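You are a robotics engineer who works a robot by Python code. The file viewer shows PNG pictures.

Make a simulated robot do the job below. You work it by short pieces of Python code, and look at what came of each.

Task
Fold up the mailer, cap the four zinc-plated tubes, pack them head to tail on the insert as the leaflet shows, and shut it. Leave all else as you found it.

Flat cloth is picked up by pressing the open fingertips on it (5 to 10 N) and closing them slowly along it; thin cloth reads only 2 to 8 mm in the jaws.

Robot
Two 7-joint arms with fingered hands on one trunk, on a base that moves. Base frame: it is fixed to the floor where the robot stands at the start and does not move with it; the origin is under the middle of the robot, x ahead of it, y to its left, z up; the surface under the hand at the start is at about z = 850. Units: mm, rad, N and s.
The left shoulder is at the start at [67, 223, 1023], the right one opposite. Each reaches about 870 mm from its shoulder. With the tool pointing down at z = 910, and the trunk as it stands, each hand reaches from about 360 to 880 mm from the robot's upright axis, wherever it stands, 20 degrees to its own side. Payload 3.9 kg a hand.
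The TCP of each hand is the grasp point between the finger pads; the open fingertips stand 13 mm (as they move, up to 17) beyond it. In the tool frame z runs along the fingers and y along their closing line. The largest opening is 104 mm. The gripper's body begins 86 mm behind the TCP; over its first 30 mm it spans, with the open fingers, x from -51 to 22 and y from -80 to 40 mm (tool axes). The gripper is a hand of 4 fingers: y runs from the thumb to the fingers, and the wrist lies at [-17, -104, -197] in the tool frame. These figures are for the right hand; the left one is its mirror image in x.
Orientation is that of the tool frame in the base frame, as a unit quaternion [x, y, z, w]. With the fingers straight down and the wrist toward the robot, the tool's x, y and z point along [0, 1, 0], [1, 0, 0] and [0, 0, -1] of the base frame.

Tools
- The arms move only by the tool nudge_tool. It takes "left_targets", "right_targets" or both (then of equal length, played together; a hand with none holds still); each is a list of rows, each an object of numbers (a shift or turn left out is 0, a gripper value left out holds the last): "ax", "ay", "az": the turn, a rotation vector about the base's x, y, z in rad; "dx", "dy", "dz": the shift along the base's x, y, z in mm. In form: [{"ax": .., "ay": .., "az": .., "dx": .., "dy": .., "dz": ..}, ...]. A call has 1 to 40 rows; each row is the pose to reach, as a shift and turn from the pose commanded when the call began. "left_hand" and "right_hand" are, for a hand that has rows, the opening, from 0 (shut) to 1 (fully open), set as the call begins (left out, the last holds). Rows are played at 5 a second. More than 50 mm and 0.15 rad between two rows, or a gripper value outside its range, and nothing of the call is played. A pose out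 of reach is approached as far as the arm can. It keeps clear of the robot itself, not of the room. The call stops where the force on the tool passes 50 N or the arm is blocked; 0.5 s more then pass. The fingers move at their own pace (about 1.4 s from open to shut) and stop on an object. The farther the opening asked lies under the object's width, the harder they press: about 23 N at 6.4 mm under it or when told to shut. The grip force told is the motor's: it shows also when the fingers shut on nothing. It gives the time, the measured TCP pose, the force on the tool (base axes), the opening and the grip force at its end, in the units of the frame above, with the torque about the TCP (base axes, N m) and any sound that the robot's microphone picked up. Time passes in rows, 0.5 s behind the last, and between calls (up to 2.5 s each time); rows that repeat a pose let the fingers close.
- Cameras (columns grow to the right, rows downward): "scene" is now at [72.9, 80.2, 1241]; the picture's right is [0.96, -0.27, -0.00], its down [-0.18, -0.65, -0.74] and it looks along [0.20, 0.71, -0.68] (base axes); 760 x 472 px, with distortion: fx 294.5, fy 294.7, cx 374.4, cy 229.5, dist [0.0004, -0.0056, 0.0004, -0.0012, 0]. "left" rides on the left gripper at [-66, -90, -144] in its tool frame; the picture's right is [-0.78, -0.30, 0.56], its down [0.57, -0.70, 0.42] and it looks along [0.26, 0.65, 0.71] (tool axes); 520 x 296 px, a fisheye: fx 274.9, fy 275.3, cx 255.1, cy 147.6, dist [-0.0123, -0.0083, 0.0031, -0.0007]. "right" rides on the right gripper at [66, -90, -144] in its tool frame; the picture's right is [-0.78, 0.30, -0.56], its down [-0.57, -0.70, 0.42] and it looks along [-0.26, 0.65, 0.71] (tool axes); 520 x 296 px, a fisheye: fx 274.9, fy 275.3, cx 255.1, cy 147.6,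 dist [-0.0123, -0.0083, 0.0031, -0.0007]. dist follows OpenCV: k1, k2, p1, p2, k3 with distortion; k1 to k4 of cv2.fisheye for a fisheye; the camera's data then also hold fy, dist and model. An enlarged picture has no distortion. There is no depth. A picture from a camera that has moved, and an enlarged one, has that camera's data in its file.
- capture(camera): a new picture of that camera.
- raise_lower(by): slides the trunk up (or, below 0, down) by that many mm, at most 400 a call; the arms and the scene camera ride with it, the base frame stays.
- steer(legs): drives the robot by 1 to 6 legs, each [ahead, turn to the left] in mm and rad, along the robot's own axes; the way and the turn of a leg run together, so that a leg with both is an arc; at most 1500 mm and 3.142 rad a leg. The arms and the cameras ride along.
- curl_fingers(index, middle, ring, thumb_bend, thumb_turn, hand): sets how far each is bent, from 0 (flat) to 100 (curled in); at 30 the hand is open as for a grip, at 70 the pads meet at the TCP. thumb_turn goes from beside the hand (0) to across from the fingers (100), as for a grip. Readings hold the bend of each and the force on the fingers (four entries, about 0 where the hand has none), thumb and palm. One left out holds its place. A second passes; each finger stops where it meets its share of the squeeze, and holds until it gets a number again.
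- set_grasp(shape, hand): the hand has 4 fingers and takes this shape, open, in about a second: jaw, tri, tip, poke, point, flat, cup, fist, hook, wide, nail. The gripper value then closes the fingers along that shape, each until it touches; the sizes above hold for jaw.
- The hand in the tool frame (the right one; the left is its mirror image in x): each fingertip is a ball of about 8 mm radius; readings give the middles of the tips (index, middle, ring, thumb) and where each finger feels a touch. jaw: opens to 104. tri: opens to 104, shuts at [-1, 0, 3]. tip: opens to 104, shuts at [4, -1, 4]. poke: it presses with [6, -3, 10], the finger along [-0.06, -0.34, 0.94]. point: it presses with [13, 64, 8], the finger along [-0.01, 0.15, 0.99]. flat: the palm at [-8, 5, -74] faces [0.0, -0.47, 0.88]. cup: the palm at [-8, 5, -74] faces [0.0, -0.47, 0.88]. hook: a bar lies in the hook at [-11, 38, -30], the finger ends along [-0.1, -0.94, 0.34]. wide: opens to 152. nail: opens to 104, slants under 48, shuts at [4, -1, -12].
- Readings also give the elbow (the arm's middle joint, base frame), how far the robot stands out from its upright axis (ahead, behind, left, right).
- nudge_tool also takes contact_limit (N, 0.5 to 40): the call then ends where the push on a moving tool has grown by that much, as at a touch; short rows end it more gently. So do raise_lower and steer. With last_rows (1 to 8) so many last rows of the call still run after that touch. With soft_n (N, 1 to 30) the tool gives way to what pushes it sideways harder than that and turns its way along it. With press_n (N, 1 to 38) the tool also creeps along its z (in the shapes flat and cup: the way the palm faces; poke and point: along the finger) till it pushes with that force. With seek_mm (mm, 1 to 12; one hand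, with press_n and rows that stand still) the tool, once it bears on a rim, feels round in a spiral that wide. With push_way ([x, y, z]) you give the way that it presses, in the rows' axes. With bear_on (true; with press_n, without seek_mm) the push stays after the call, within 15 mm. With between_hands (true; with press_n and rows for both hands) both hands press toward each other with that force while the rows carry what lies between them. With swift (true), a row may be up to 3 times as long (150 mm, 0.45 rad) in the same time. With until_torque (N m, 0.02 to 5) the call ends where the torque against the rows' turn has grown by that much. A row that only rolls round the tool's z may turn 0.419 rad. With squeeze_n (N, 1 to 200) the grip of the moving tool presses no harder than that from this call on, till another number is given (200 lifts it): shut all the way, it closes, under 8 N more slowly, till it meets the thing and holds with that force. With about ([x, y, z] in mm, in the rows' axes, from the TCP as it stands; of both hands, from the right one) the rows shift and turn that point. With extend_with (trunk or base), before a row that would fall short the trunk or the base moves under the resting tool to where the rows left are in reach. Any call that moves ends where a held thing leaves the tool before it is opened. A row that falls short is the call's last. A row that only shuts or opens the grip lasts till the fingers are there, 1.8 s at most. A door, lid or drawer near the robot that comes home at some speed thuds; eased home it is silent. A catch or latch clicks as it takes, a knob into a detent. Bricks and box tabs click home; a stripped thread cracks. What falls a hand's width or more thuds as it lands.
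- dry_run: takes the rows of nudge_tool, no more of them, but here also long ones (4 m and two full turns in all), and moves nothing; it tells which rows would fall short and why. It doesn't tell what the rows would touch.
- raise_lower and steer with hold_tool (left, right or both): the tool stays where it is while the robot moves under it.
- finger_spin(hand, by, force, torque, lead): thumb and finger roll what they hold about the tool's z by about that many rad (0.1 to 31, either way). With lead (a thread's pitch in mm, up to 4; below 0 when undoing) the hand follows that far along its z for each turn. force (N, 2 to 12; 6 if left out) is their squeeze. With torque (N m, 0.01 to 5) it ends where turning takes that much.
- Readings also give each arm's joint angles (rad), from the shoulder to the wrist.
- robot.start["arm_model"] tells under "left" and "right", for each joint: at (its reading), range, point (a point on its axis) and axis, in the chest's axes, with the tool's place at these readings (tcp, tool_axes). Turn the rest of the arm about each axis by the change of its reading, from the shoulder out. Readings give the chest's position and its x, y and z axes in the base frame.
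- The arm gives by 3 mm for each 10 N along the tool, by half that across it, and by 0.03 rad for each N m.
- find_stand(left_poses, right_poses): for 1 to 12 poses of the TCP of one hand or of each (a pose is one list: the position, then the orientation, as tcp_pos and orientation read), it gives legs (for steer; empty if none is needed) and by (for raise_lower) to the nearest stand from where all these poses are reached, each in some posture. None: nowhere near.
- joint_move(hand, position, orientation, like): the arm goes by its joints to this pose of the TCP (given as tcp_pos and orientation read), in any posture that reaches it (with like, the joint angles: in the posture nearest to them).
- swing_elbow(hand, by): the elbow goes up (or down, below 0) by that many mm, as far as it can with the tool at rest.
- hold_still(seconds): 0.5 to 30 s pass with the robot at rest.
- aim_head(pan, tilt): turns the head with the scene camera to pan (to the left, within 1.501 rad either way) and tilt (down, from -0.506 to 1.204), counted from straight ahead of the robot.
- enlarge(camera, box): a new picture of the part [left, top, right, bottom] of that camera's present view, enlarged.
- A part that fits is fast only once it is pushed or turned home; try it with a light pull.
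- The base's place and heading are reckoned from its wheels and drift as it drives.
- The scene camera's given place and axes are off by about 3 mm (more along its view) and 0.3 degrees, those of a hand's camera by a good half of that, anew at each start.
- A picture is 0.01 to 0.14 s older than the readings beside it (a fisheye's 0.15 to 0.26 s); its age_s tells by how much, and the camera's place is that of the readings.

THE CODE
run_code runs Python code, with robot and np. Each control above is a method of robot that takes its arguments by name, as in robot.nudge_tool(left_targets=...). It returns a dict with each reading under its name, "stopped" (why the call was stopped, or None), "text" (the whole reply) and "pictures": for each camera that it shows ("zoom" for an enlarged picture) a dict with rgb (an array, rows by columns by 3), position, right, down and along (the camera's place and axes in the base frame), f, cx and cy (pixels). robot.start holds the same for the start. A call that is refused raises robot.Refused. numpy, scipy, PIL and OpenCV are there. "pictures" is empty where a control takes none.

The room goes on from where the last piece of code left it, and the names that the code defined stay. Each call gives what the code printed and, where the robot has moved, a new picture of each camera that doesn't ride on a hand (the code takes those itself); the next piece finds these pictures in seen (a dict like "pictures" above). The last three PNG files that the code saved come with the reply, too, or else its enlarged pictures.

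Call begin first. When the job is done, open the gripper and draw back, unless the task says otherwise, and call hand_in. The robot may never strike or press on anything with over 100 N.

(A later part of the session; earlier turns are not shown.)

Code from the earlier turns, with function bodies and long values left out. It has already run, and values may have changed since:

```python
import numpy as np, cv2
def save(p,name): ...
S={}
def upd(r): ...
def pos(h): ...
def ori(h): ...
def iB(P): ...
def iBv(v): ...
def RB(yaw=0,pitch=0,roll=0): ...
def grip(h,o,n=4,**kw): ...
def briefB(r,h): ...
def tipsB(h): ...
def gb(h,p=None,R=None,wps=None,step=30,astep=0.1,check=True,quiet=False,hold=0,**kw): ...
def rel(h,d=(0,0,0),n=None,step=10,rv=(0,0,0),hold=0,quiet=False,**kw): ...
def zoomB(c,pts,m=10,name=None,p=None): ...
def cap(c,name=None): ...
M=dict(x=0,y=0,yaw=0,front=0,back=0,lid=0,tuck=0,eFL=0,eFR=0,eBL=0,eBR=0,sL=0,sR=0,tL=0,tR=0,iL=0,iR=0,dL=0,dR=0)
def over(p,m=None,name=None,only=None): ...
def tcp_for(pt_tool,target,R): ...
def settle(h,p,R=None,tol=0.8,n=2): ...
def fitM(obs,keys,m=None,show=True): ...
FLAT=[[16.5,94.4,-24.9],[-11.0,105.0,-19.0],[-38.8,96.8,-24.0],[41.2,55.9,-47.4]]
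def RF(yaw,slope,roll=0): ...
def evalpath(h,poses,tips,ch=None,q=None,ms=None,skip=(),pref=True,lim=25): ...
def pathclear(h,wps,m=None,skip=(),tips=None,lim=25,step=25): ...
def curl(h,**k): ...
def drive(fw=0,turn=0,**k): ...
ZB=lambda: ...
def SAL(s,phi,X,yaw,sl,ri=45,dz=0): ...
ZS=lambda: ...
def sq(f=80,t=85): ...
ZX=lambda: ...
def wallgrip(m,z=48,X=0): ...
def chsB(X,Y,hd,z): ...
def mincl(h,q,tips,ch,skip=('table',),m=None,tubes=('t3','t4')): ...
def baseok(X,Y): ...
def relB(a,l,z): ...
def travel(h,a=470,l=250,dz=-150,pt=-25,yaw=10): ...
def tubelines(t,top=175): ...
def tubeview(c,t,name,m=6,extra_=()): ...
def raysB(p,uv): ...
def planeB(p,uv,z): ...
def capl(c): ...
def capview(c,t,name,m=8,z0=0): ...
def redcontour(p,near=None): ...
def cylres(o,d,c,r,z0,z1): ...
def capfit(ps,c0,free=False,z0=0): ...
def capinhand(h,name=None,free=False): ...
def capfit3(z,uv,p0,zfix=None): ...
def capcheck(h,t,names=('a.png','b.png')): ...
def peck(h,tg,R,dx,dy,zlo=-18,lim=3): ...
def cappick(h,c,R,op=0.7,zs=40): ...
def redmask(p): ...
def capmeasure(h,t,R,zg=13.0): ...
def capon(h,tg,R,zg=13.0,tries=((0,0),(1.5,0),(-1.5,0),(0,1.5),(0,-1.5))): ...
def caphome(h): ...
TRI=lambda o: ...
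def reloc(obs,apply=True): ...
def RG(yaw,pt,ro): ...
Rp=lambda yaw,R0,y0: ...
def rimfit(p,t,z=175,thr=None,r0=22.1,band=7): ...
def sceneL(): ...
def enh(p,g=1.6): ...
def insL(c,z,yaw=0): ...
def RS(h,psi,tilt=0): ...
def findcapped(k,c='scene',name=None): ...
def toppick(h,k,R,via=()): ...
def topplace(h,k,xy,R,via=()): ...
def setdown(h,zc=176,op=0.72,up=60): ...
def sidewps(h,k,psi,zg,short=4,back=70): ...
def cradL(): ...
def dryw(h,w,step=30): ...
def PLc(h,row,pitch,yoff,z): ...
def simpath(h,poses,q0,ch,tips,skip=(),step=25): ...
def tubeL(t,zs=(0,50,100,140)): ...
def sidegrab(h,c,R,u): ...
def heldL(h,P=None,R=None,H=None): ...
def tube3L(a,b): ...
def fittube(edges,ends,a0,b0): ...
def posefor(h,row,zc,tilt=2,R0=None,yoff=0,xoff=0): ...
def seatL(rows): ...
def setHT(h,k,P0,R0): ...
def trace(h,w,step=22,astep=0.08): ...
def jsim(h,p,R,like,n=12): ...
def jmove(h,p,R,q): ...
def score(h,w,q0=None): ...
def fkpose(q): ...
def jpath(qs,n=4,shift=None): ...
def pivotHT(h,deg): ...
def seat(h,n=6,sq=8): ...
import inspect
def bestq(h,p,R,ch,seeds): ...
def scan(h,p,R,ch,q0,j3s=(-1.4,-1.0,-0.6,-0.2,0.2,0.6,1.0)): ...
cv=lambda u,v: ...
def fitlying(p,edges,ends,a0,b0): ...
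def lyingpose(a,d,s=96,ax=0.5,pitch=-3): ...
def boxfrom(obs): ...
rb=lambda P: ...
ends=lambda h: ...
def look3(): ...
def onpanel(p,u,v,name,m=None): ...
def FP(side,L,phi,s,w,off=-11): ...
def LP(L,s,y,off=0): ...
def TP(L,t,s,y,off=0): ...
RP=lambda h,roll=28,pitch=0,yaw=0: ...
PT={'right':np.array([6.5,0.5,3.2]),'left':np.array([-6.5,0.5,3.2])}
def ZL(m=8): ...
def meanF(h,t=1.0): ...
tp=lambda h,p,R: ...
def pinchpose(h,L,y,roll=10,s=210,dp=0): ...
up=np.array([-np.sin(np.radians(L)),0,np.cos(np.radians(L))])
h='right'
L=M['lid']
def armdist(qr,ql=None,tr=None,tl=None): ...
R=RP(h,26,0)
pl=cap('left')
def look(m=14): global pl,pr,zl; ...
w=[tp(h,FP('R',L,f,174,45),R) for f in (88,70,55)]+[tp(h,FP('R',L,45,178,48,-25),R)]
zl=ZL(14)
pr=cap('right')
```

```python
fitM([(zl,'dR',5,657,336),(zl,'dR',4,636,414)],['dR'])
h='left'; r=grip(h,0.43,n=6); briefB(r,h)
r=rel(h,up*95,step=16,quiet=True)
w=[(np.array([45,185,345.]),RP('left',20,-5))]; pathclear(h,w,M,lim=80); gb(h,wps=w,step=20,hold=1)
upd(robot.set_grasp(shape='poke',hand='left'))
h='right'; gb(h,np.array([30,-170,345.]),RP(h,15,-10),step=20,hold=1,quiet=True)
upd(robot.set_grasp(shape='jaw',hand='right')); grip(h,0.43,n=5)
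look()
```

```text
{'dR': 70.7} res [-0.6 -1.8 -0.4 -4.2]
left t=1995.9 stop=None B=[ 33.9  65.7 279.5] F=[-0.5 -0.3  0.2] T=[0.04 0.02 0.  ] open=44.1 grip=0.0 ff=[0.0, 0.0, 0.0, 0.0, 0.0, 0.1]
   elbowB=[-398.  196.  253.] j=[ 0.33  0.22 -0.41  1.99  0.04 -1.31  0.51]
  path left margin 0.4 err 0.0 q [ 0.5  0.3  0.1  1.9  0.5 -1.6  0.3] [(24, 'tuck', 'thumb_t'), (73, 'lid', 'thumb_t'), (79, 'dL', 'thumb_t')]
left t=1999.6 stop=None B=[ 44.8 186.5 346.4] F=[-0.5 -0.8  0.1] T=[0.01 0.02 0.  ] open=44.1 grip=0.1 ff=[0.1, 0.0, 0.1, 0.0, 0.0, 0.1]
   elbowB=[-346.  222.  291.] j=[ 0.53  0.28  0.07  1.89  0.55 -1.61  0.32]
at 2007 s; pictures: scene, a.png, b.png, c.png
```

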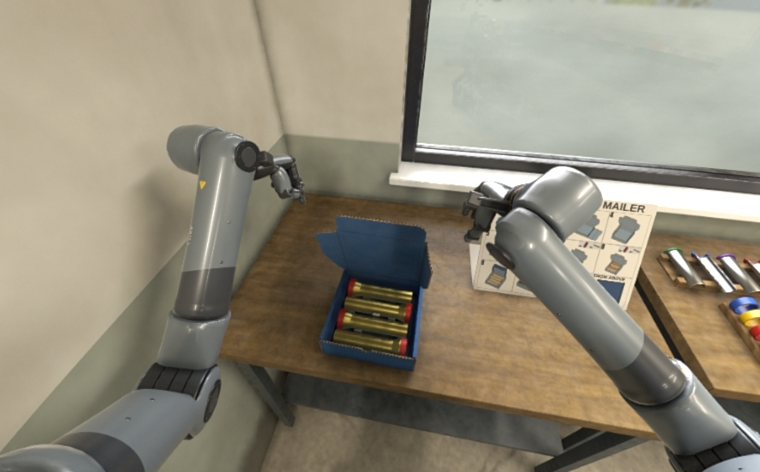

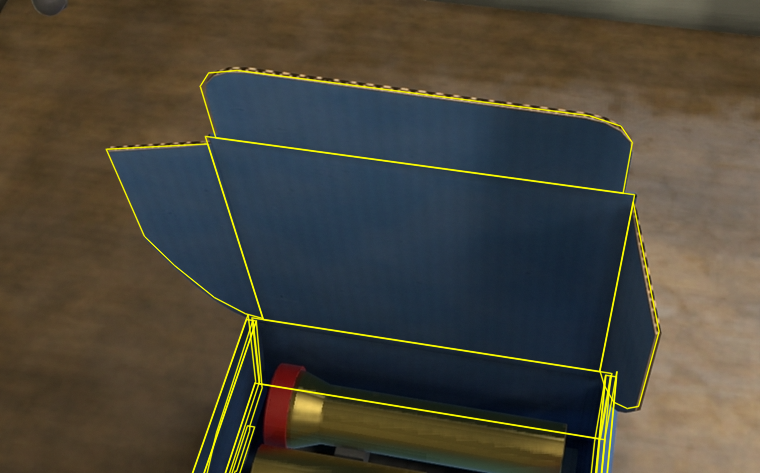

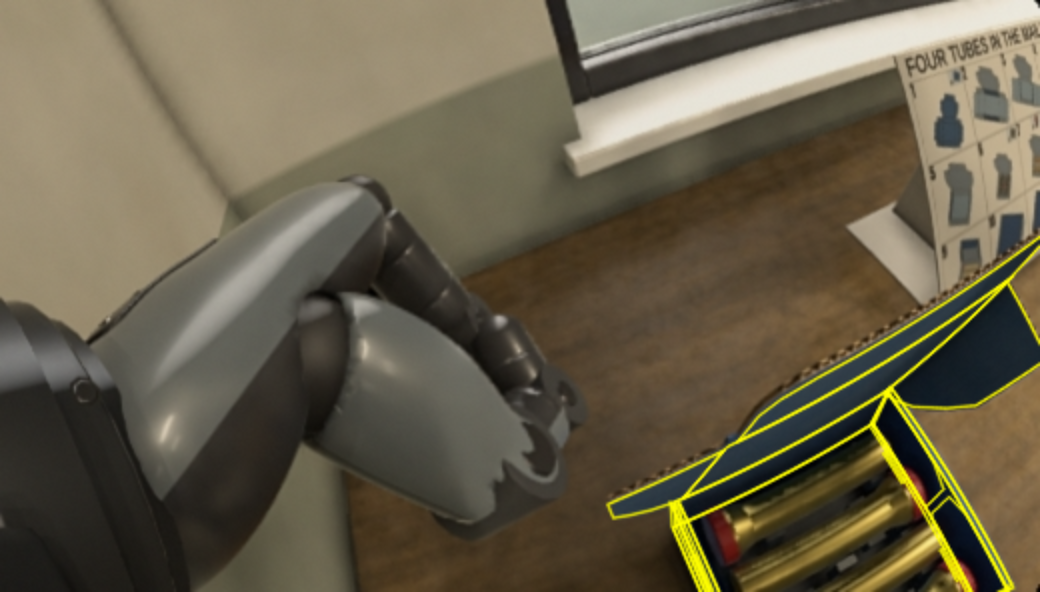

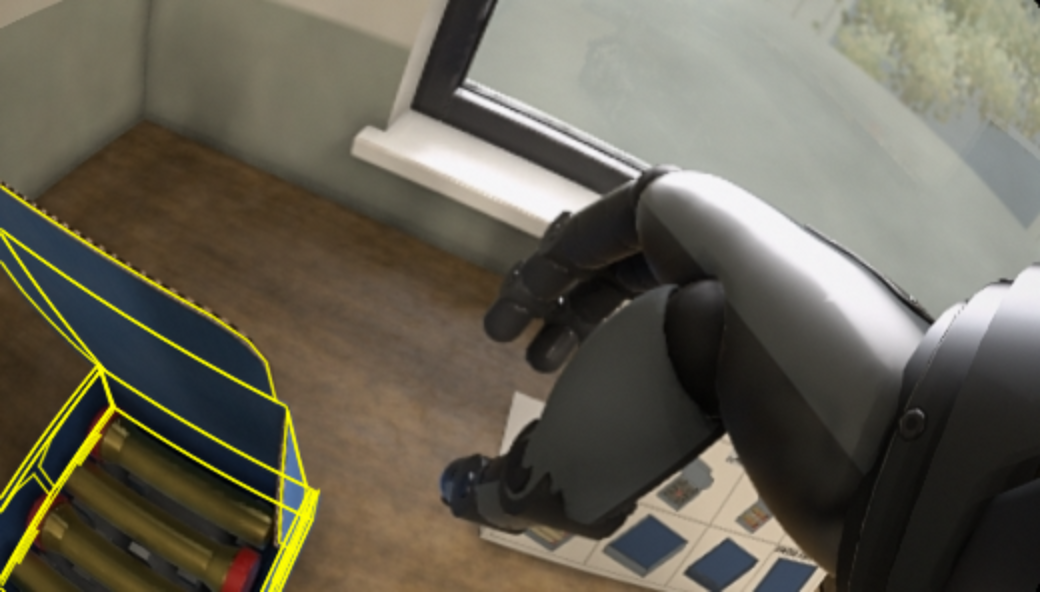

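```python
h='right'; p,R=pinchpose(h,L,55,roll=6,s=213)
w=[(np.array([15,-150,372.]),ori(h)),(p+up*98,R)]; b=pathclear(h,w+[(p,R)],M,lim=50)
gb(h,wps=w,step=20,hold=1); settle(h,*w[-1],tol=1.2)
r=gb(h,p,R,step=6,hold=1,contact_limit=2.5)
if not r['stopped']: settle(h,p,R)
r=grip(h,0,n=8,squeeze_n=14); briefB(r,h); print(S[h+'_fingertips'],meanF(h))
h='left'; print(S['left_fingertips'],S['left_bend']); PT['left']=np.array(S['left_fingertips'][0])
phis=[0,20,45,70,90,100]; R=RP(h,24,0)
poses=[tp(h,FP('L',L,0,176,40,-26)+[0,0,50],R),tp(h,FP('L',L,0,176,40,-26),R)]+[tp(h,FP('L',L,f,175,40),R) for f in phis]
qs=evalpath(h,poses,S['left_fingertips'],q=S['left_joint angles'],ms=[M,M]+[dict(M,dL=f) for f in phis],lim=110,skip=('table','back','sL','tL','iL'))
print([armdist(S['right_joint angles'],q) for q in qs]); look()
```

```text
path right margin 0.25 err 0.0 q [ 0.7  0.5 -0.9  2.   0.  -1.5  1.3] [(13, 'tuck', 'palm'), (19, 'lid', 'thumb_t'), (27, 'dR', 'ring_t')]
right t=2009.1 stop=None B=[  7.2 -47.1 373. ] F=[-0.3  0.3  1.2] T=[-0.02  0.    0.01] open=44.7 grip=0.1 ff=[0.0, 0.0, 0.0, 0.0, 0.0, 0.0]
   elbowB=[-229. -364.  350.] j=[ 0.78  0.49 -0.8   2.11  0.13 -1.74  1.22]
right settled [  7.2 -45.6 372.9]
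right t=2014.6 stop=None B=[ 35.3 -45.4 276.8] F=[-0.  -0.5 -0.4] T=[-0.02 -0.01 -0.02] open=44.7 grip=0.0 ff=[0.0, 0.0, 0.0, 0.1, 0.1, 0.0]
   elbowB=[-257. -381.  319.] j=[ 0.65  0.51 -0.9   1.95  0.01 -1.47  1.29]
right settled [ 31.5 -45.4 279.4]
right t=2019.6 stop=None B=[ 31.7 -45.2 279.3] F=[0.6 0.9 0.4] T=[-0.04 -0.05  0.08] open=0.0 grip=13.8 ff=[6.6, 4.6, 3.1, 0.1, 14.0, 0.1]
   elbowB=[-257. -381.  319.] j=[ 0.65  0.51 -0.9   1.96  0.   -1.48  1.28]
[[7.2, 3.5, 3.9], [-11.5, 4.4, 4.0], [-29.4, 4.1, 0.6], [-0.3, -10.1, 3.4]] [0.56 0.29 0.27]
[[-5.0, -10.3, -1.0], [11.0, -4.5, -45.9], [30.5, -7.5, -53.8], [-17.5, -0.6, -34.3]] [74.0, 93.0, 95.0, 100.0, 85.0]
0 e 0.0 mg 0.49 6 [ 0.6  0.2  0.   1.7  0.6 -1.5  0.3] el [-329.  208.  296.] [(39, 'dL', 'index_t'), (45, 'tuck', 'thumb_t'), (47, 'lid', 'index_t')]
1 e 0.0 mg 0.6 6 [ 0.5  0.2  0.   1.6  0.6 -1.4  0.3] el [-346.  203.  283.] [(12, 'dL', 'thumb_t'), (34, 'lid', 'thumb_t'), (39, 'tuck', 'thumb_t')]
2 e 0.0 mg 0.59 6 [ 0.5  0.2  0.   1.7  0.5 -1.4  0.3] el [-358.  203.  274.] [(0, 'dL', 'thumb_t'), (29, 'lid', 'thumb_t'), (36, 'tuck', 'thumb_t')]
3 e 0.001 mg 0.57 6 [ 0.4  0.2  0.   1.7  0.5 -1.4  0.3] el [-370.  202.  267.] [(1, 'dL', 'thumb_t'), (31, 'lid', 'thumb_t'), (37, 'tuck', 'thumb_t')]
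4 e 0.0 mg 0.57 6 [ 0.4  0.2  0.   1.8  0.5 -1.4  0.3] el [-385.  199.  259.] [(1, 'dL', 'index_t'), (28, 'lid', 'thumb_t'), (34, 'tuck', 'thumb_t')]
5 e 0.0 mg 0.56 6 [ 0.3  0.2 -0.   1.9  0.5 -1.4  0.3] el [-398.  193.  252.] [(1, 'dL', 'index_t'), (20, 'lid', 'thumb_t'), (25, 'tuck', 'thumb_t')]
6 e 0.0 mg 0.55 2 [ 0.3  0.1 -0.1  1.9  0.5 -1.4  0.3] el [-403.  187.  248.] [(1, 'dL', 'index_t'), (10, 'lid', 'index'), (19, 'tuck', 'thumb_t')]
7 e 0.0 mg 0.54 2 [ 0.3  0.1 -0.1  1.9  0.5 -1.4  0.3] el [-405.  184.  247.] [(1, 'dL', 'index_t'), (3, 'lid', 'index'), (13, 'tuck', 'index')]
[(136, 'cam', 'fore'), (132, 'cam', 'fore'), (127, 'cam', 'cam'), (123, 'cam', 'cam'), (114, 'cam', 'cam'), (99, 'cam', 'cam'), (86, 'cam', 'cam'), (79, 'cam', 'cam')]
at 2021 s; pictures: scene, a.png, b.png, c.png
```

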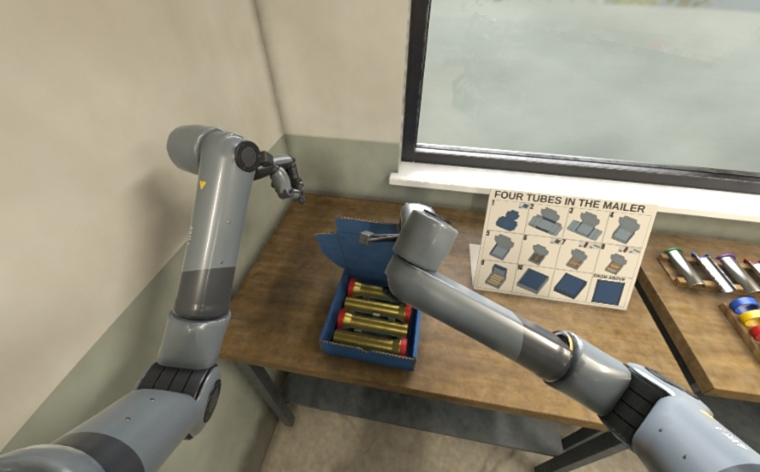

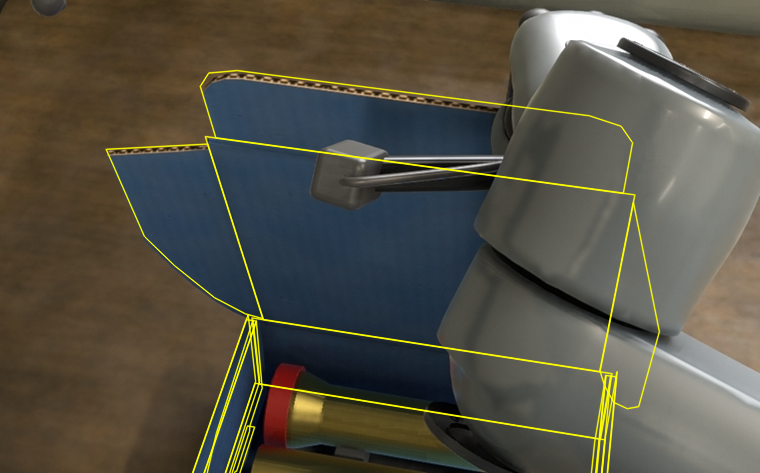

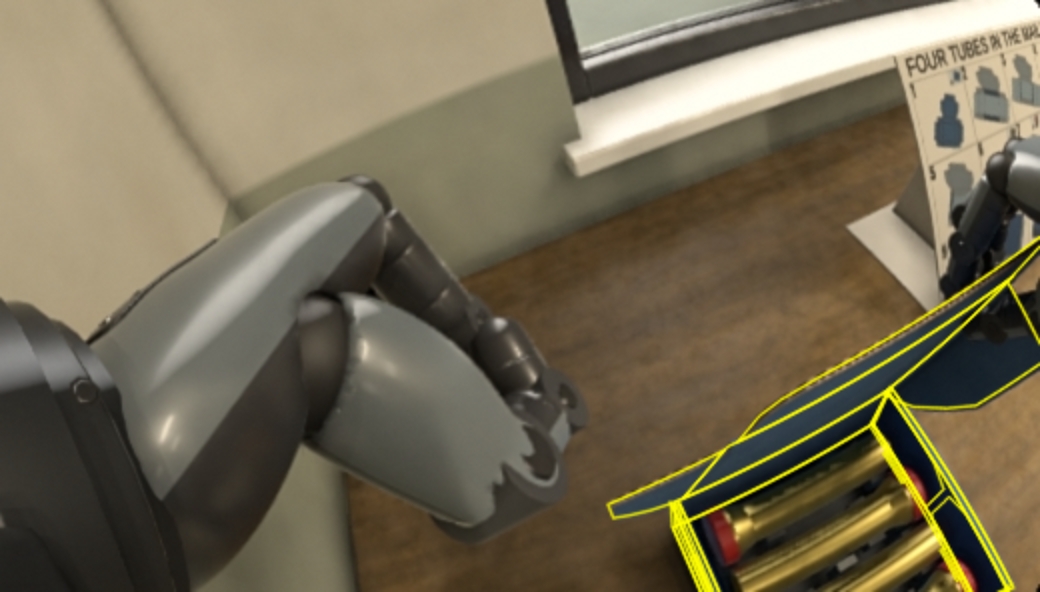

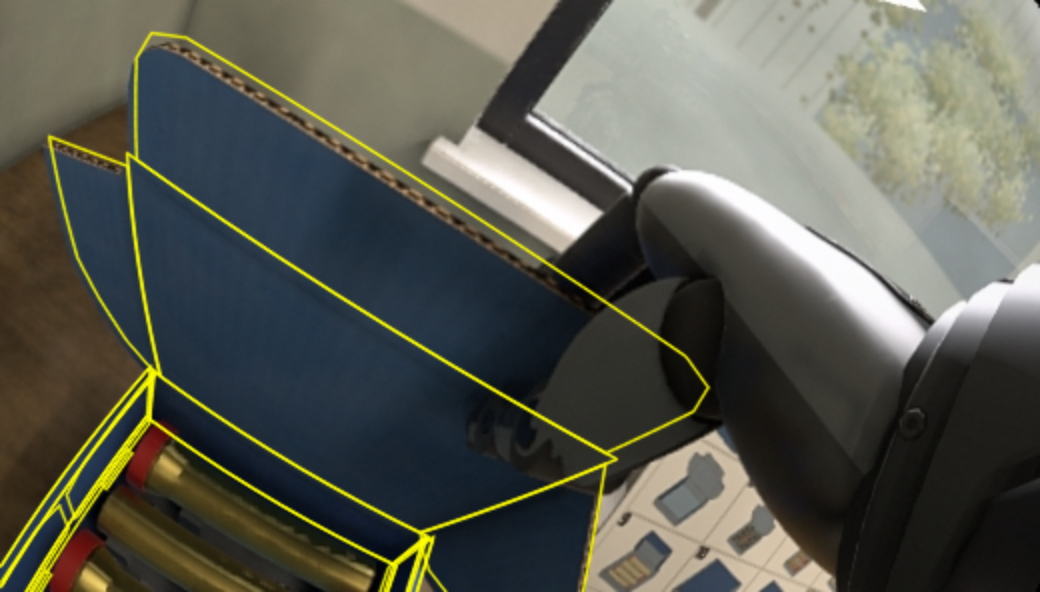

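```python
M['lid']=L=16.3
upd(robot.set_grasp(shape='point',hand='left')); upd(robot.hold_still(seconds=0.7)); print(S['left_fingertips'],S['left_bend'],S['left_finger forces'])
upd(robot.set_grasp(shape='poke',hand='left')); upd(robot.hold_still(seconds=1.0)); print(S['left_fingertips'],S['left_bend'],S['left_finger forces'])
```

```text
[[-12.9, 62.2, 0.1], [11.0, -6.2, -56.1], [29.3, -8.9, -61.6], [-18.7, 30.2, -26.2]] [30.0, 100.0, 100.0, 100.0, 87.0] [0.0, 0.0, 0.0, 0.0, 0.0, 0.0]
[[-6.6, -13.0, -3.7], [10.4, -4.3, -45.9], [29.7, -7.0, -54.2], [-16.2, -2.1, -35.5]] [76.0, 93.0, 95.0, 100.0, 86.0] [0.0, 0.0, 0.0, 0.0, 0.0, 0.0]
at 2026 s; pictures: scene
```

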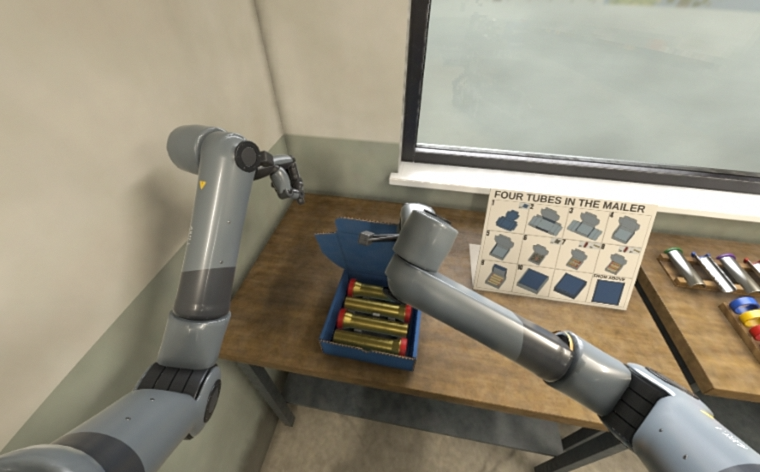

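```python
curl('left',index=55,thumb_turn=100); print(S['left_fingertips'],S['left_bend'])
curl('left',index=66); print(S['left_fingertips'],S['left_bend'],S['left_finger forces'])
pl=cap('left'); save(cv2.resize(pl['rgb'],None,fx=2,fy=2),'b.png')
zz=zoomB('scene',[iB(pos('left'))+d_ for d_ in ([0,-50,-30],[0,100,-30],[-50,80,120],[50,0,100])],6); save(zz['rgb'],'a.png')
```

```text
[[-6.6, -13.0, -3.7], [10.4, -4.3, -45.9], [29.7, -7.0, -54.2], [-17.1, -4.3, -36.0]] [75.0, 93.0, 95.0, 100.0, 85.0]
[[-6.6, -13.0, -3.7], [10.4, -4.3, -45.9], [29.7, -7.0, -54.2], [-17.1, -4.3, -36.0]] [75.0, 93.0, 95.0, 100.0, 85.0] [0.0, 0.0, 0.0, 0.0, 0.0, 0.0]
at 2029 s; pictures: scene, b.png, a.png
```

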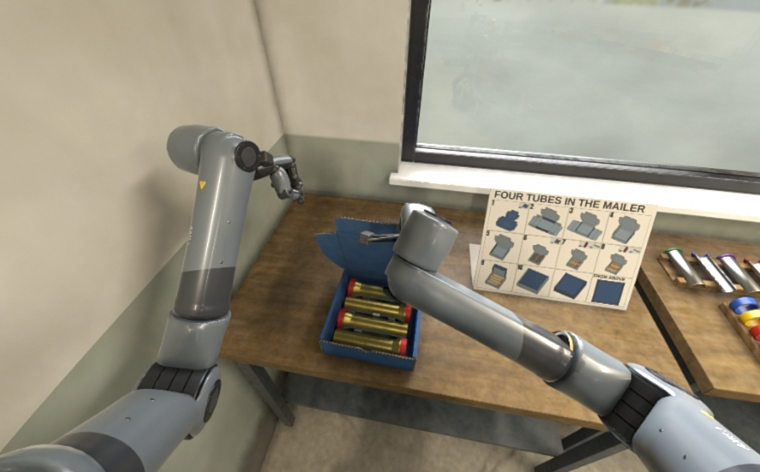

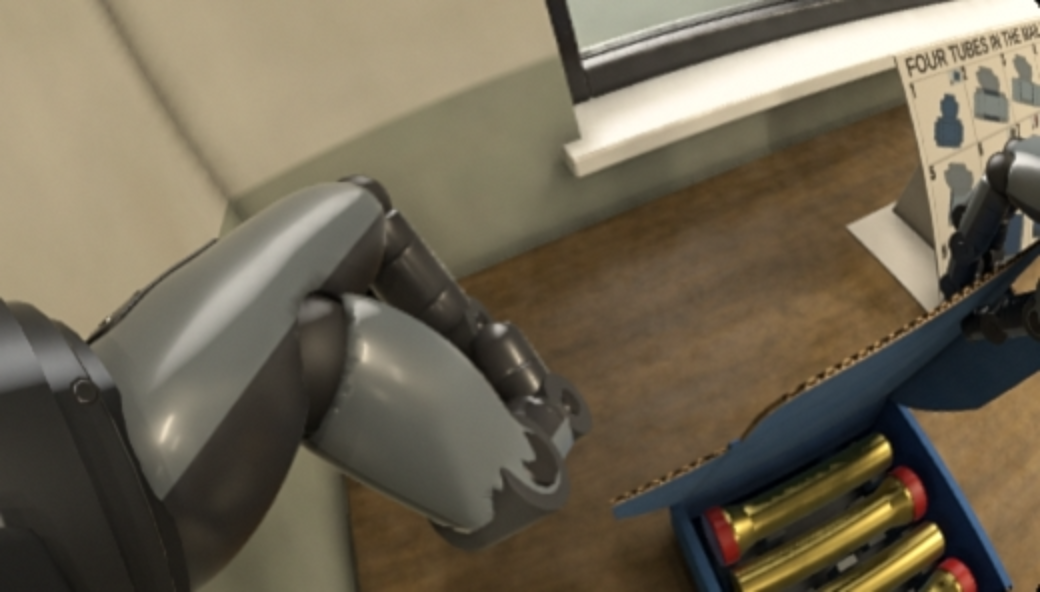

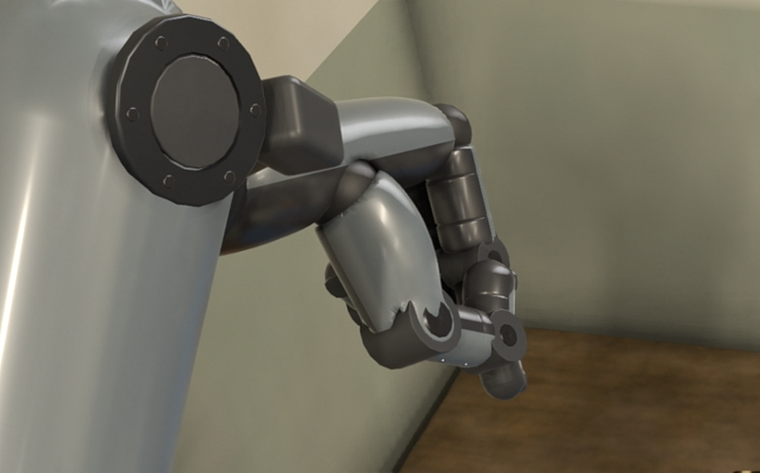

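```python
upd(robot.set_grasp(shape='jaw',hand='left')); upd(robot.hold_still(seconds=1.0)); grip('left',0.6,n=5); print(S['left_fingertips'],S['left_bend'])
h='left'; PT['left']=np.array(S['left_fingertips'][0])
phis=[0,20,45,70,90,100]; R=RP(h,24,0)
poses=[tp(h,FP('L',L,0,176,42,-26)+[0,0,60],R),tp(h,FP('L',L,0,176,42,-26),R)]+[tp(h,FP('L',L,f,174,43),R) for f in phis]
qs=evalpath(h,poses,S['left_fingertips'],q=S['left_joint angles'],ms=[M,M]+[dict(M,dL=f) for f in phis],lim=110,skip=('table','back','sL','tL','iL'))
print([armdist(S['right_joint angles'],q) for q in qs]); print(iB(pos(h)).round(),[p.round().tolist() for p,_ in poses])
```

```text
[[-10.5, 38.3, 3.5], [11.1, 38.8, 4.2], [33.6, 39.6, 0.1], [0.2, -39.5, 2.8]] [46.0, 46.0, 46.0, 46.0, 99.0]
0 e 0.0 mg 0.39 6 [ 0.5  0.2  0.1  1.9  0.6 -1.6  0.3] el [-360.  212.  276.] [(45, 'dL', 'middle_t'), (53, 'lid', 'index_t'), (54, 'tuck', 'index_t'), (109, 'wallL', 'w6')]
1 e 0.0 mg 0.52 6 [ 0.4  0.2  0.   1.8  0.6 -1.5  0.3] el [-385.  205.  260.] [(14, 'dL', 'middle_t'), (39, 'lid', 'index_t'), (56, 'tuck', 'index_t'), (109, 'wallL', 'w6')]
2 e 0.0 mg 0.51 6 [ 0.3  0.2  0.   1.9  0.6 -1.5  0.3] el [-398.  204.  254.] [(0, 'dL', 'middle_t'), (34, 'lid', 'index_t'), (53, 'tuck', 'index_t'), (107, 'wallL', 'w6')]
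3 e 0.0 mg 0.51 6 [ 0.3  0.2  0.   1.9  0.6 -1.5  0.2] el [-412.  202.  248.] [(1, 'dL', 'index_t'), (34, 'lid', 'index_t'), (52, 'tuck', 'index_t'), (106, 'wallL', 'w6')]
4 e 0.0 mg 0.5 6 [ 0.2  0.2  0.   2.   0.5 -1.5  0.3] el [-429.  198.  242.] [(1, 'dL', 'index_t'), (34, 'lid', 'index_t'), (47, 'tuck', 'index_t')]
5 e 0.0 mg 0.46 4 [ 0.2  0.2 -0.   2.1  0.5 -1.5  0.3] el [-443.  190.  237.] [(1, 'dL', 'index_t'), (33, 'lid', 'index_t'), (39, 'tuck', 'index')]
6 e 0.0 mg 0.44 4 [ 0.1  0.1 -0.   2.1  0.5 -1.5  0.3] el [-450.  184.  234.] [(1, 'dL', 'index_t'), (25, 'lid', 'index'), (30, 'tuck', 'index')]
7 e 0.0 mg 0.43 4 [ 0.1  0.1 -0.1  2.1  0.5 -1.5  0.3] el [-451.  181.  233.] [(1, 'dL', 'index_t'), (21, 'lid', 'index'), (25, 'tuck', 'index')]
[(137, 'cam', 'cam'), (125, 'cam', 'cam'), (123, 'cam', 'cam'), (124, 'cam', 'cam'), (119, 'cam', 'cam'), (108, 'cam', 'cam'), (96, 'cam', 'cam'), (89, 'cam', 'cam')]
[ 44. 186. 347.] [[28.0, 166.0, 304.0], [28.0, 166.0, 244.0], [14.0, 167.0, 238.0], [-1.0, 168.0, 234.0], [-19.0, 162.0, 229.0], [-32.0, 149.0, 225.0], [-38.0, 135.0, 223.0], [-39.0, 127.0, 223.0]]
at 2033 s; pictures: scene
```

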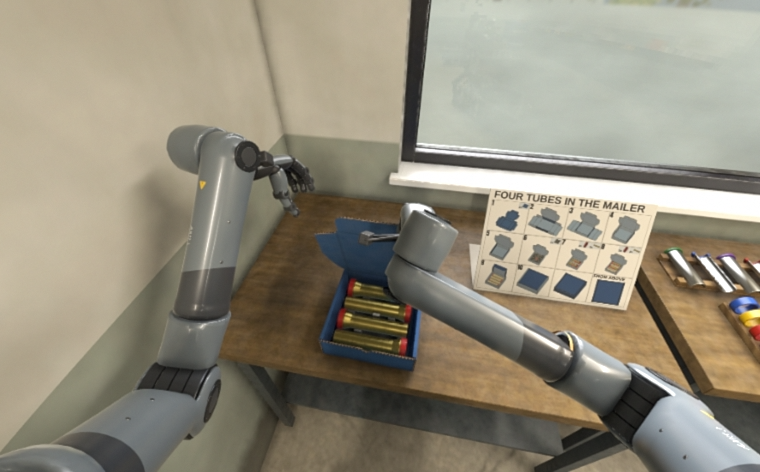

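```python
gb(h,*poses[0],step=15,hold=1); r=gb(h,*poses[1],step=8,hold=1,contact_limit=2.5); assert not r['stopped']; settle(h,*poses[1],tol=1.2)
w=[tp(h,FP('L',L,f,174,43),R) for f in (0,15,32,50)]
r=gb(h,wps=w,step=5,hold=1); print(meanF(h),S[h+'_finger forces'],S.get(h+'_touch'),tipsB(h)[0],S[h+'_fingertips'][0],iBv(S['right_ft_force']).round(1))
M['dL']=47; look()
```

```text
left t=2034.2 stop=None B=[ 28.8 163.9 305.1] F=[ 0.9  0.1 -0.5] T=[ 0.    0.01 -0.02] open=62.1 grip=0.0 ff=[0.0, 0.0, 0.0, 0.1, 0.0, 0.0]
   elbowB=[-355.  210.  276.] j=[ 0.46  0.23  0.05  1.88  0.57 -1.62  0.33]
left t=2037.0 stop=None B=[ 26.3 166.9 242.7] F=[-0.5 -1.   0. ] T=[ 0.01 -0.02  0.06] open=62.1 grip=0.0 ff=[0.0, 0.0, 0.0, 0.1, 0.0, 0.0]
   elbowB=[-387.  210.  261.] j=[ 0.36  0.23  0.02  1.83  0.57 -1.47  0.27]
left settled [ 28.2 166.2 246.2]
left t=2041.1 stop=None B=[-20.  159.  228.9] F=[4.7 0.8 1.3] T=[-0.03 -0.04  0.1 ] open=63.4 grip=0.0 ff=[4.2, 0.0, 0.0, 0.1, 0.0, 0.0]
   elbowB=[-434.  203.  239.] j=[ 0.2   0.2   0.    2.01  0.55 -1.48  0.28]
[4.66 0.35 1.4 ] [4.0, 0.0, 0.0, 0.0, 0.0, 0.0] [[-13.9, 34.6, 6.8], None, None, None] [ 18.546 147.757 229.855] [-10.8, 38.5, 3.7] [-3.9 -0.6  0.8]
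at 2042 s; pictures: scene, a.png, b.png, c.png
```

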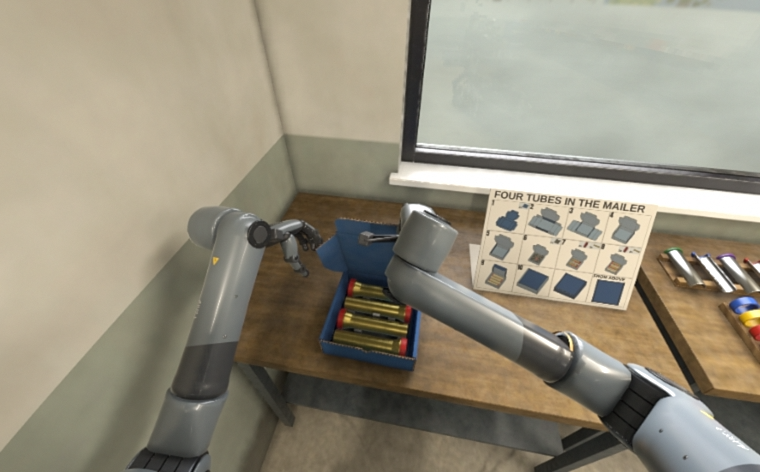

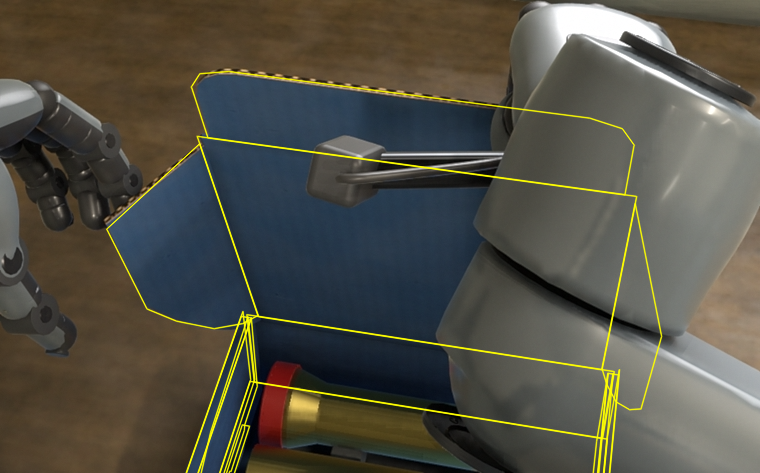

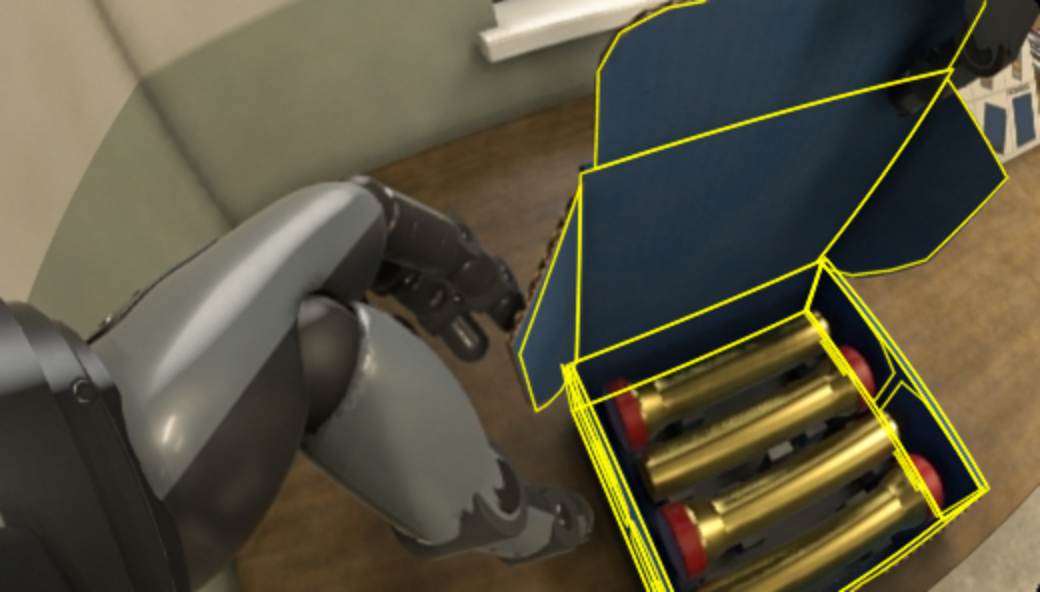

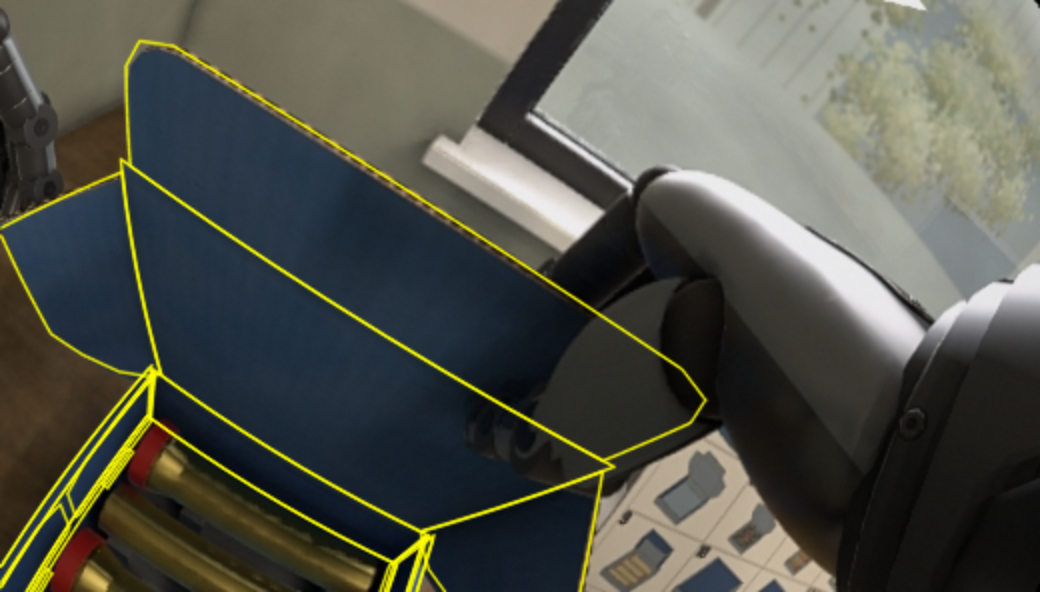

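```python
w=[tp(h,FP('L',L,f,174,42),R) for f in (65,80,92,100)]
r=gb(h,wps=w,step=4,hold=2); print(meanF(h),S[h+'_finger forces'],S.get(h+'_touch'),tipsB(h)[0],S[h+'_fingertips'][0],iBv(S['right_ft_force']).round(1))
M['dL']=97; pl=cap('left'); save(cv2.resize(over(pl),None,fx=2,fy=2),'a.png')
w=[tp(h,FP('L',L,f,174,42),R) for f in (85,70,55)]+[tp(h,FP('L',L,45,178,48,-25),R)]
r=gb(h,wps=w,step=5,hold=1); print(meanF(h),S[h+'_finger forces'])
M['dL']=68; zl=ZL(14); save(over(zl),'b.png'); pl=cap('left'); save(cv2.resize(over(pl),None,fx=2,fy=2),'c.png')
```

```text
left t=2044.9 stop=None B=[-39.2 131.8 223.9] F=[1.7 2.6 1.2] T=[ 0.03 -0.01  0.11] open=62.9 grip=0.1 ff=[3.2, 0.1, 0.0, 0.0, 0.1, 0.0]
   elbowB=[-456.  205.  237.] j=[ 0.13  0.23 -0.1   2.09  0.51 -1.45  0.36]
[0.49 2.95 0.61] [2.7, 0.1, 0.0, 0.1, 0.1, 0.0] [[-15.6, 40.5, 12.7], None, None, None] [ -0.827 120.135 224.585] [-10.8, 38.5, 3.7] [-0.3 -1.   0.2]
left t=2048.9 stop=None B=[-13.9 172.8 233.4] F=[-0.6 -0.1  0.2] T=[-0.01  0.    0.04] open=63.4 grip=0.1 ff=[0.0, 0.0, 0.1, 0.0, 0.1, 0.0]
   elbowB=[-427.  228.  250.] j=[ 0.22  0.29  0.    1.98  0.62 -1.47  0.3 ]
[ 0.18 -0.04  0.  ] [0.0, 0.1, 0.1, 0.1, 0.1, 0.0]
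at 2050 s; pictures: scene, a.png, b.png, c.png
```

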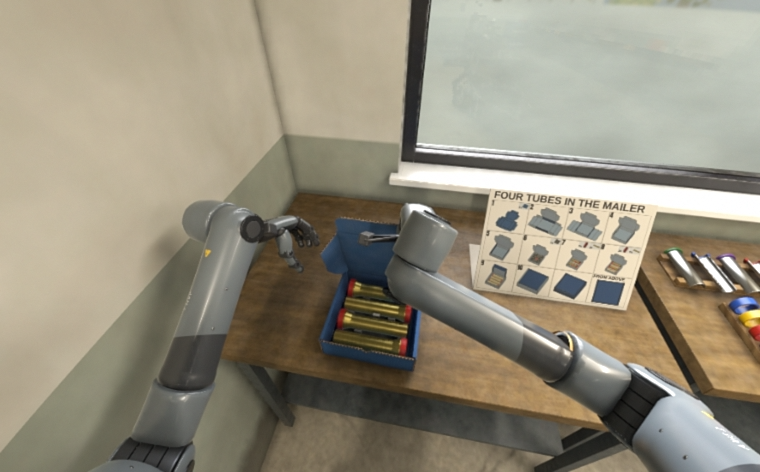

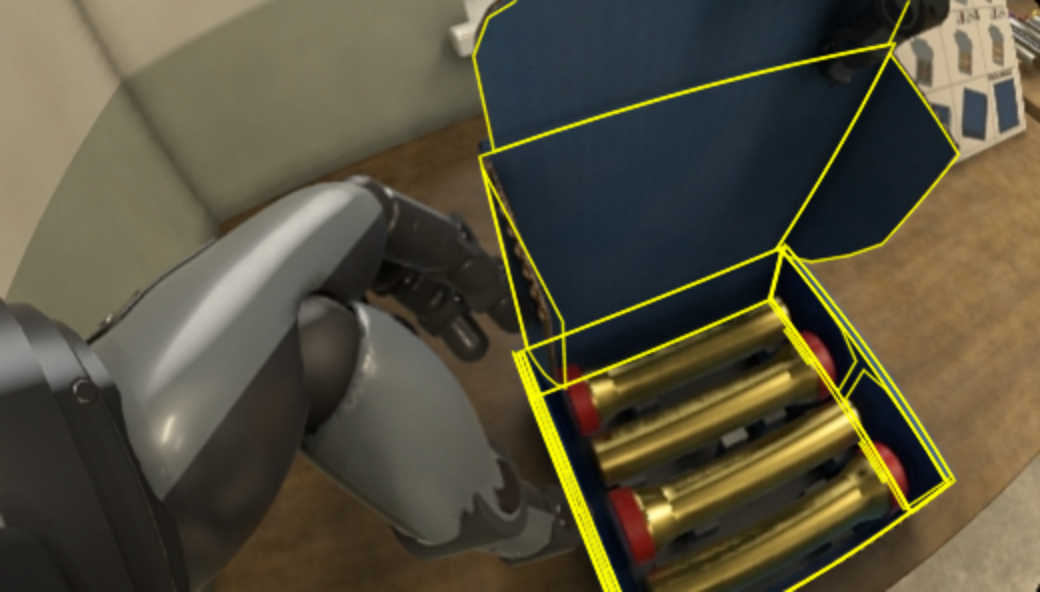

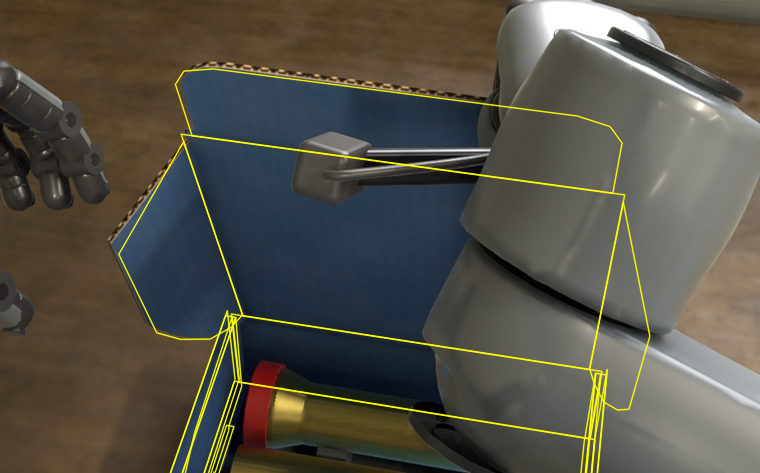

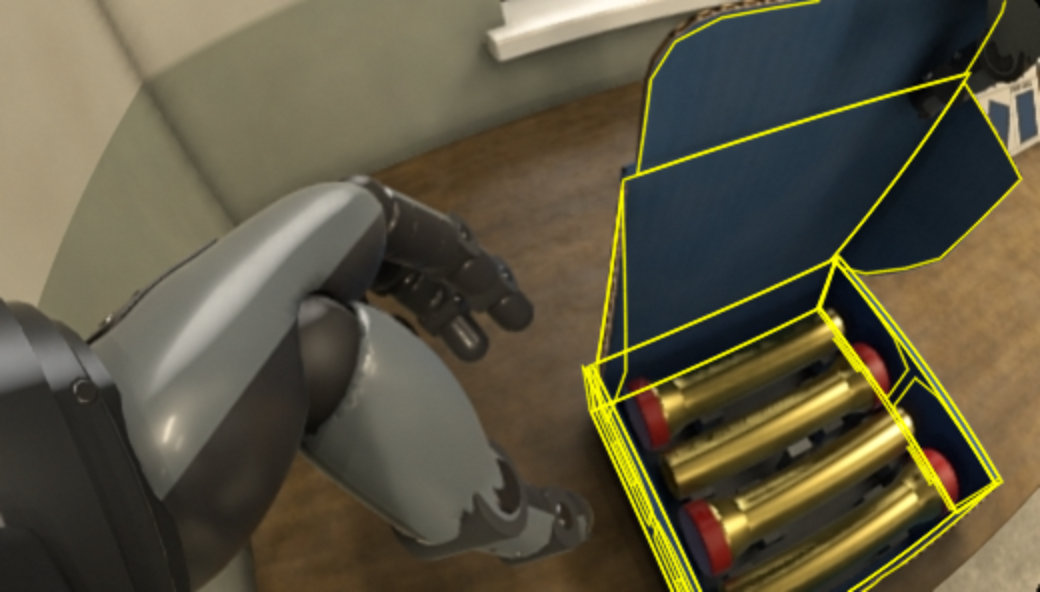

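```python
M['dL']=61
h='right'; r=grip(h,0.43,n=6); briefB(r,h); r=rel(h,up*95,step=16,quiet=True)
gb(h,np.array([-70,-140,370.]),RB(10,-25,0),step=20,hold=1)
look()
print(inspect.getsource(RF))
L=M['lid']=15.3
for yaw,slope in((10,12),(20,12),(25,18)):
    Rf=RF(yaw,slope); pf=tcp_for(FLAT[1],LP(L,150,-25,9.5),Rf); fw=iBv(Rf.apply([0,0.88,0.47]))
    print(yaw,slope,pf.round(),fw.round(2))
    qs=evalpath(h,[(pf-fw*110+[0,0,40],Rf),(pf-fw*60,Rf),(pf,Rf)],FLAT,q=S['right_joint angles'],ms=[M,M,dict(M,tuck=100)],lim=40)
```

```text
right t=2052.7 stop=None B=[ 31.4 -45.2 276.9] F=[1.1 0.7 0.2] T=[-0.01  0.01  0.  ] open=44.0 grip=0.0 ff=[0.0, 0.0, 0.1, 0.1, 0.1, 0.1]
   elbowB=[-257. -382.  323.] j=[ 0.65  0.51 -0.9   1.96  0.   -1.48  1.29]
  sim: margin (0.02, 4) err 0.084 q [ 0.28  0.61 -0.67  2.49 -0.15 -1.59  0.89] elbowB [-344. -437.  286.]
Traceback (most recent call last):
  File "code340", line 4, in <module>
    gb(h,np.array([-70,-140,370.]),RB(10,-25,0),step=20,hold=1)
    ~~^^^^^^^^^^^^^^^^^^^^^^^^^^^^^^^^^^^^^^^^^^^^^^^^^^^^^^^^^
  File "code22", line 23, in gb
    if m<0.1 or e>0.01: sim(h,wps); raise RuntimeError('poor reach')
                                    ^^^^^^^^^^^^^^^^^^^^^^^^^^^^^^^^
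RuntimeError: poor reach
at 2054 s; pictures: scene
```

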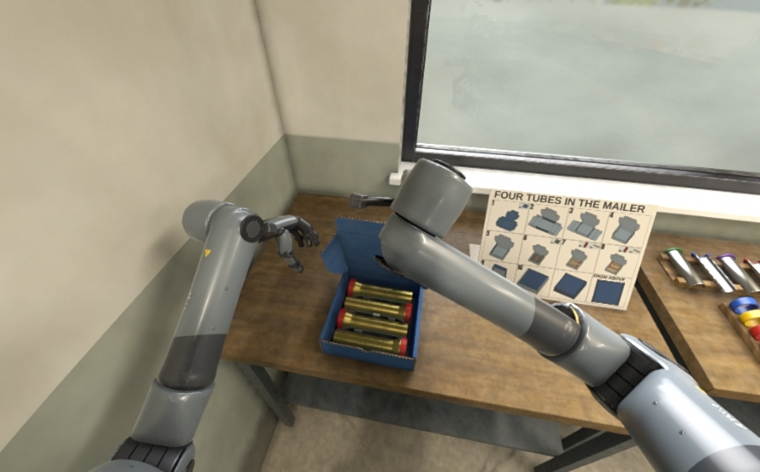

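```python
L=M['lid']=15.3
for yaw,slope in((10,12),(25,12),(25,22)):
    Rf=RF(yaw,slope); pf=tcp_for(FLAT[1],LP(L,150,-25,9.5),Rf); fw=iBv(Rf.apply([0,0.88,0.47]))
    print(yaw,slope,pf.round(),fw.round(2))
    qs=evalpath(h,[(pf-fw*80+[0,0,20],Rf),(pf-fw*40,Rf),(pf,Rf)],FLAT,q=[0.1,0.5,-0.6,1.9,-0.3,-1.0,1.0],ms=[M,M,dict(M,tuck=100)],lim=40)
```

```text
10 12 [-54. -21. 161.] [ 0.97  0.17 -0.18]
0 e 0.0 mg 0.38 4 [ 0.   0.3 -1.   2.1 -0.6 -1.3  1. ] el [-442. -362.  231.] []
1 e 0.0 mg 0.52 4 [ 0.1  0.3 -1.   2.  -0.6 -1.3  1. ] el [-422. -355.  232.] [(35, 'lid', 'middle_t')]
2 e 0.0 mg 0.63 4 [ 0.2  0.2 -0.9  1.9 -0.5 -1.2  1. ] el [-397. -342.  235.] [(-4, 'tuck', 'ring'), (-1, 'lid', 'middle_t')]
25 12 [-49. -45. 161.] [ 0.89  0.42 -0.18]
0 e 0.0 mg 0.2 4 [-0.   0.6 -0.9  2.3 -0.3 -1.1  0.8] el [-437. -444.  261.] [(29, 'dR', 'ring_t')]
1 e 0.0 mg 0.37 4 [ 0.1  0.5 -0.9  2.1 -0.3 -1.   0.8] el [-414. -425.  255.] [(28, 'lid', 'ring_t'), (30, 'dR', 'ring_t')]
2 e 0.0 mg 0.5 4 [ 0.2  0.5 -0.9  2.  -0.2 -1.   0.8] el [-386. -405.  254.] [(-4, 'lid', 'ring_t'), (-4, 'tuck', 'ring'), (29, 'dR', 'palm')]
25 22 [-56. -48. 178.] [ 0.85  0.4  -0.34]
0 e 0.0 mg 0.13 4 [ 0.1  0.5 -0.8  2.4 -0.1 -1.4  0.7] el [-394. -423.  259.] [(33, 'dR', 'ring_t')]
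1 e 0.0 mg 0.31 4 [ 0.2  0.5 -0.8  2.2 -0.  -1.3  0.7] el [-380. -410.  257.] [(24, 'lid', 'ring_t'), (30, 'dR', 'ring_t'), (37, 'tuck', 'ring_t')]
2 e 0.0 mg 0.45 4 [ 0.3  0.4 -0.8  2.1 -0.  -1.3  0.7] el [-358. -392.  259.] [(-12, 'tuck', 'middle'), (-5, 'lid', 'ring_t'), (32, 'dR', 'ring')]
at 2054 s; pictures: none, as the robot has not moved
```

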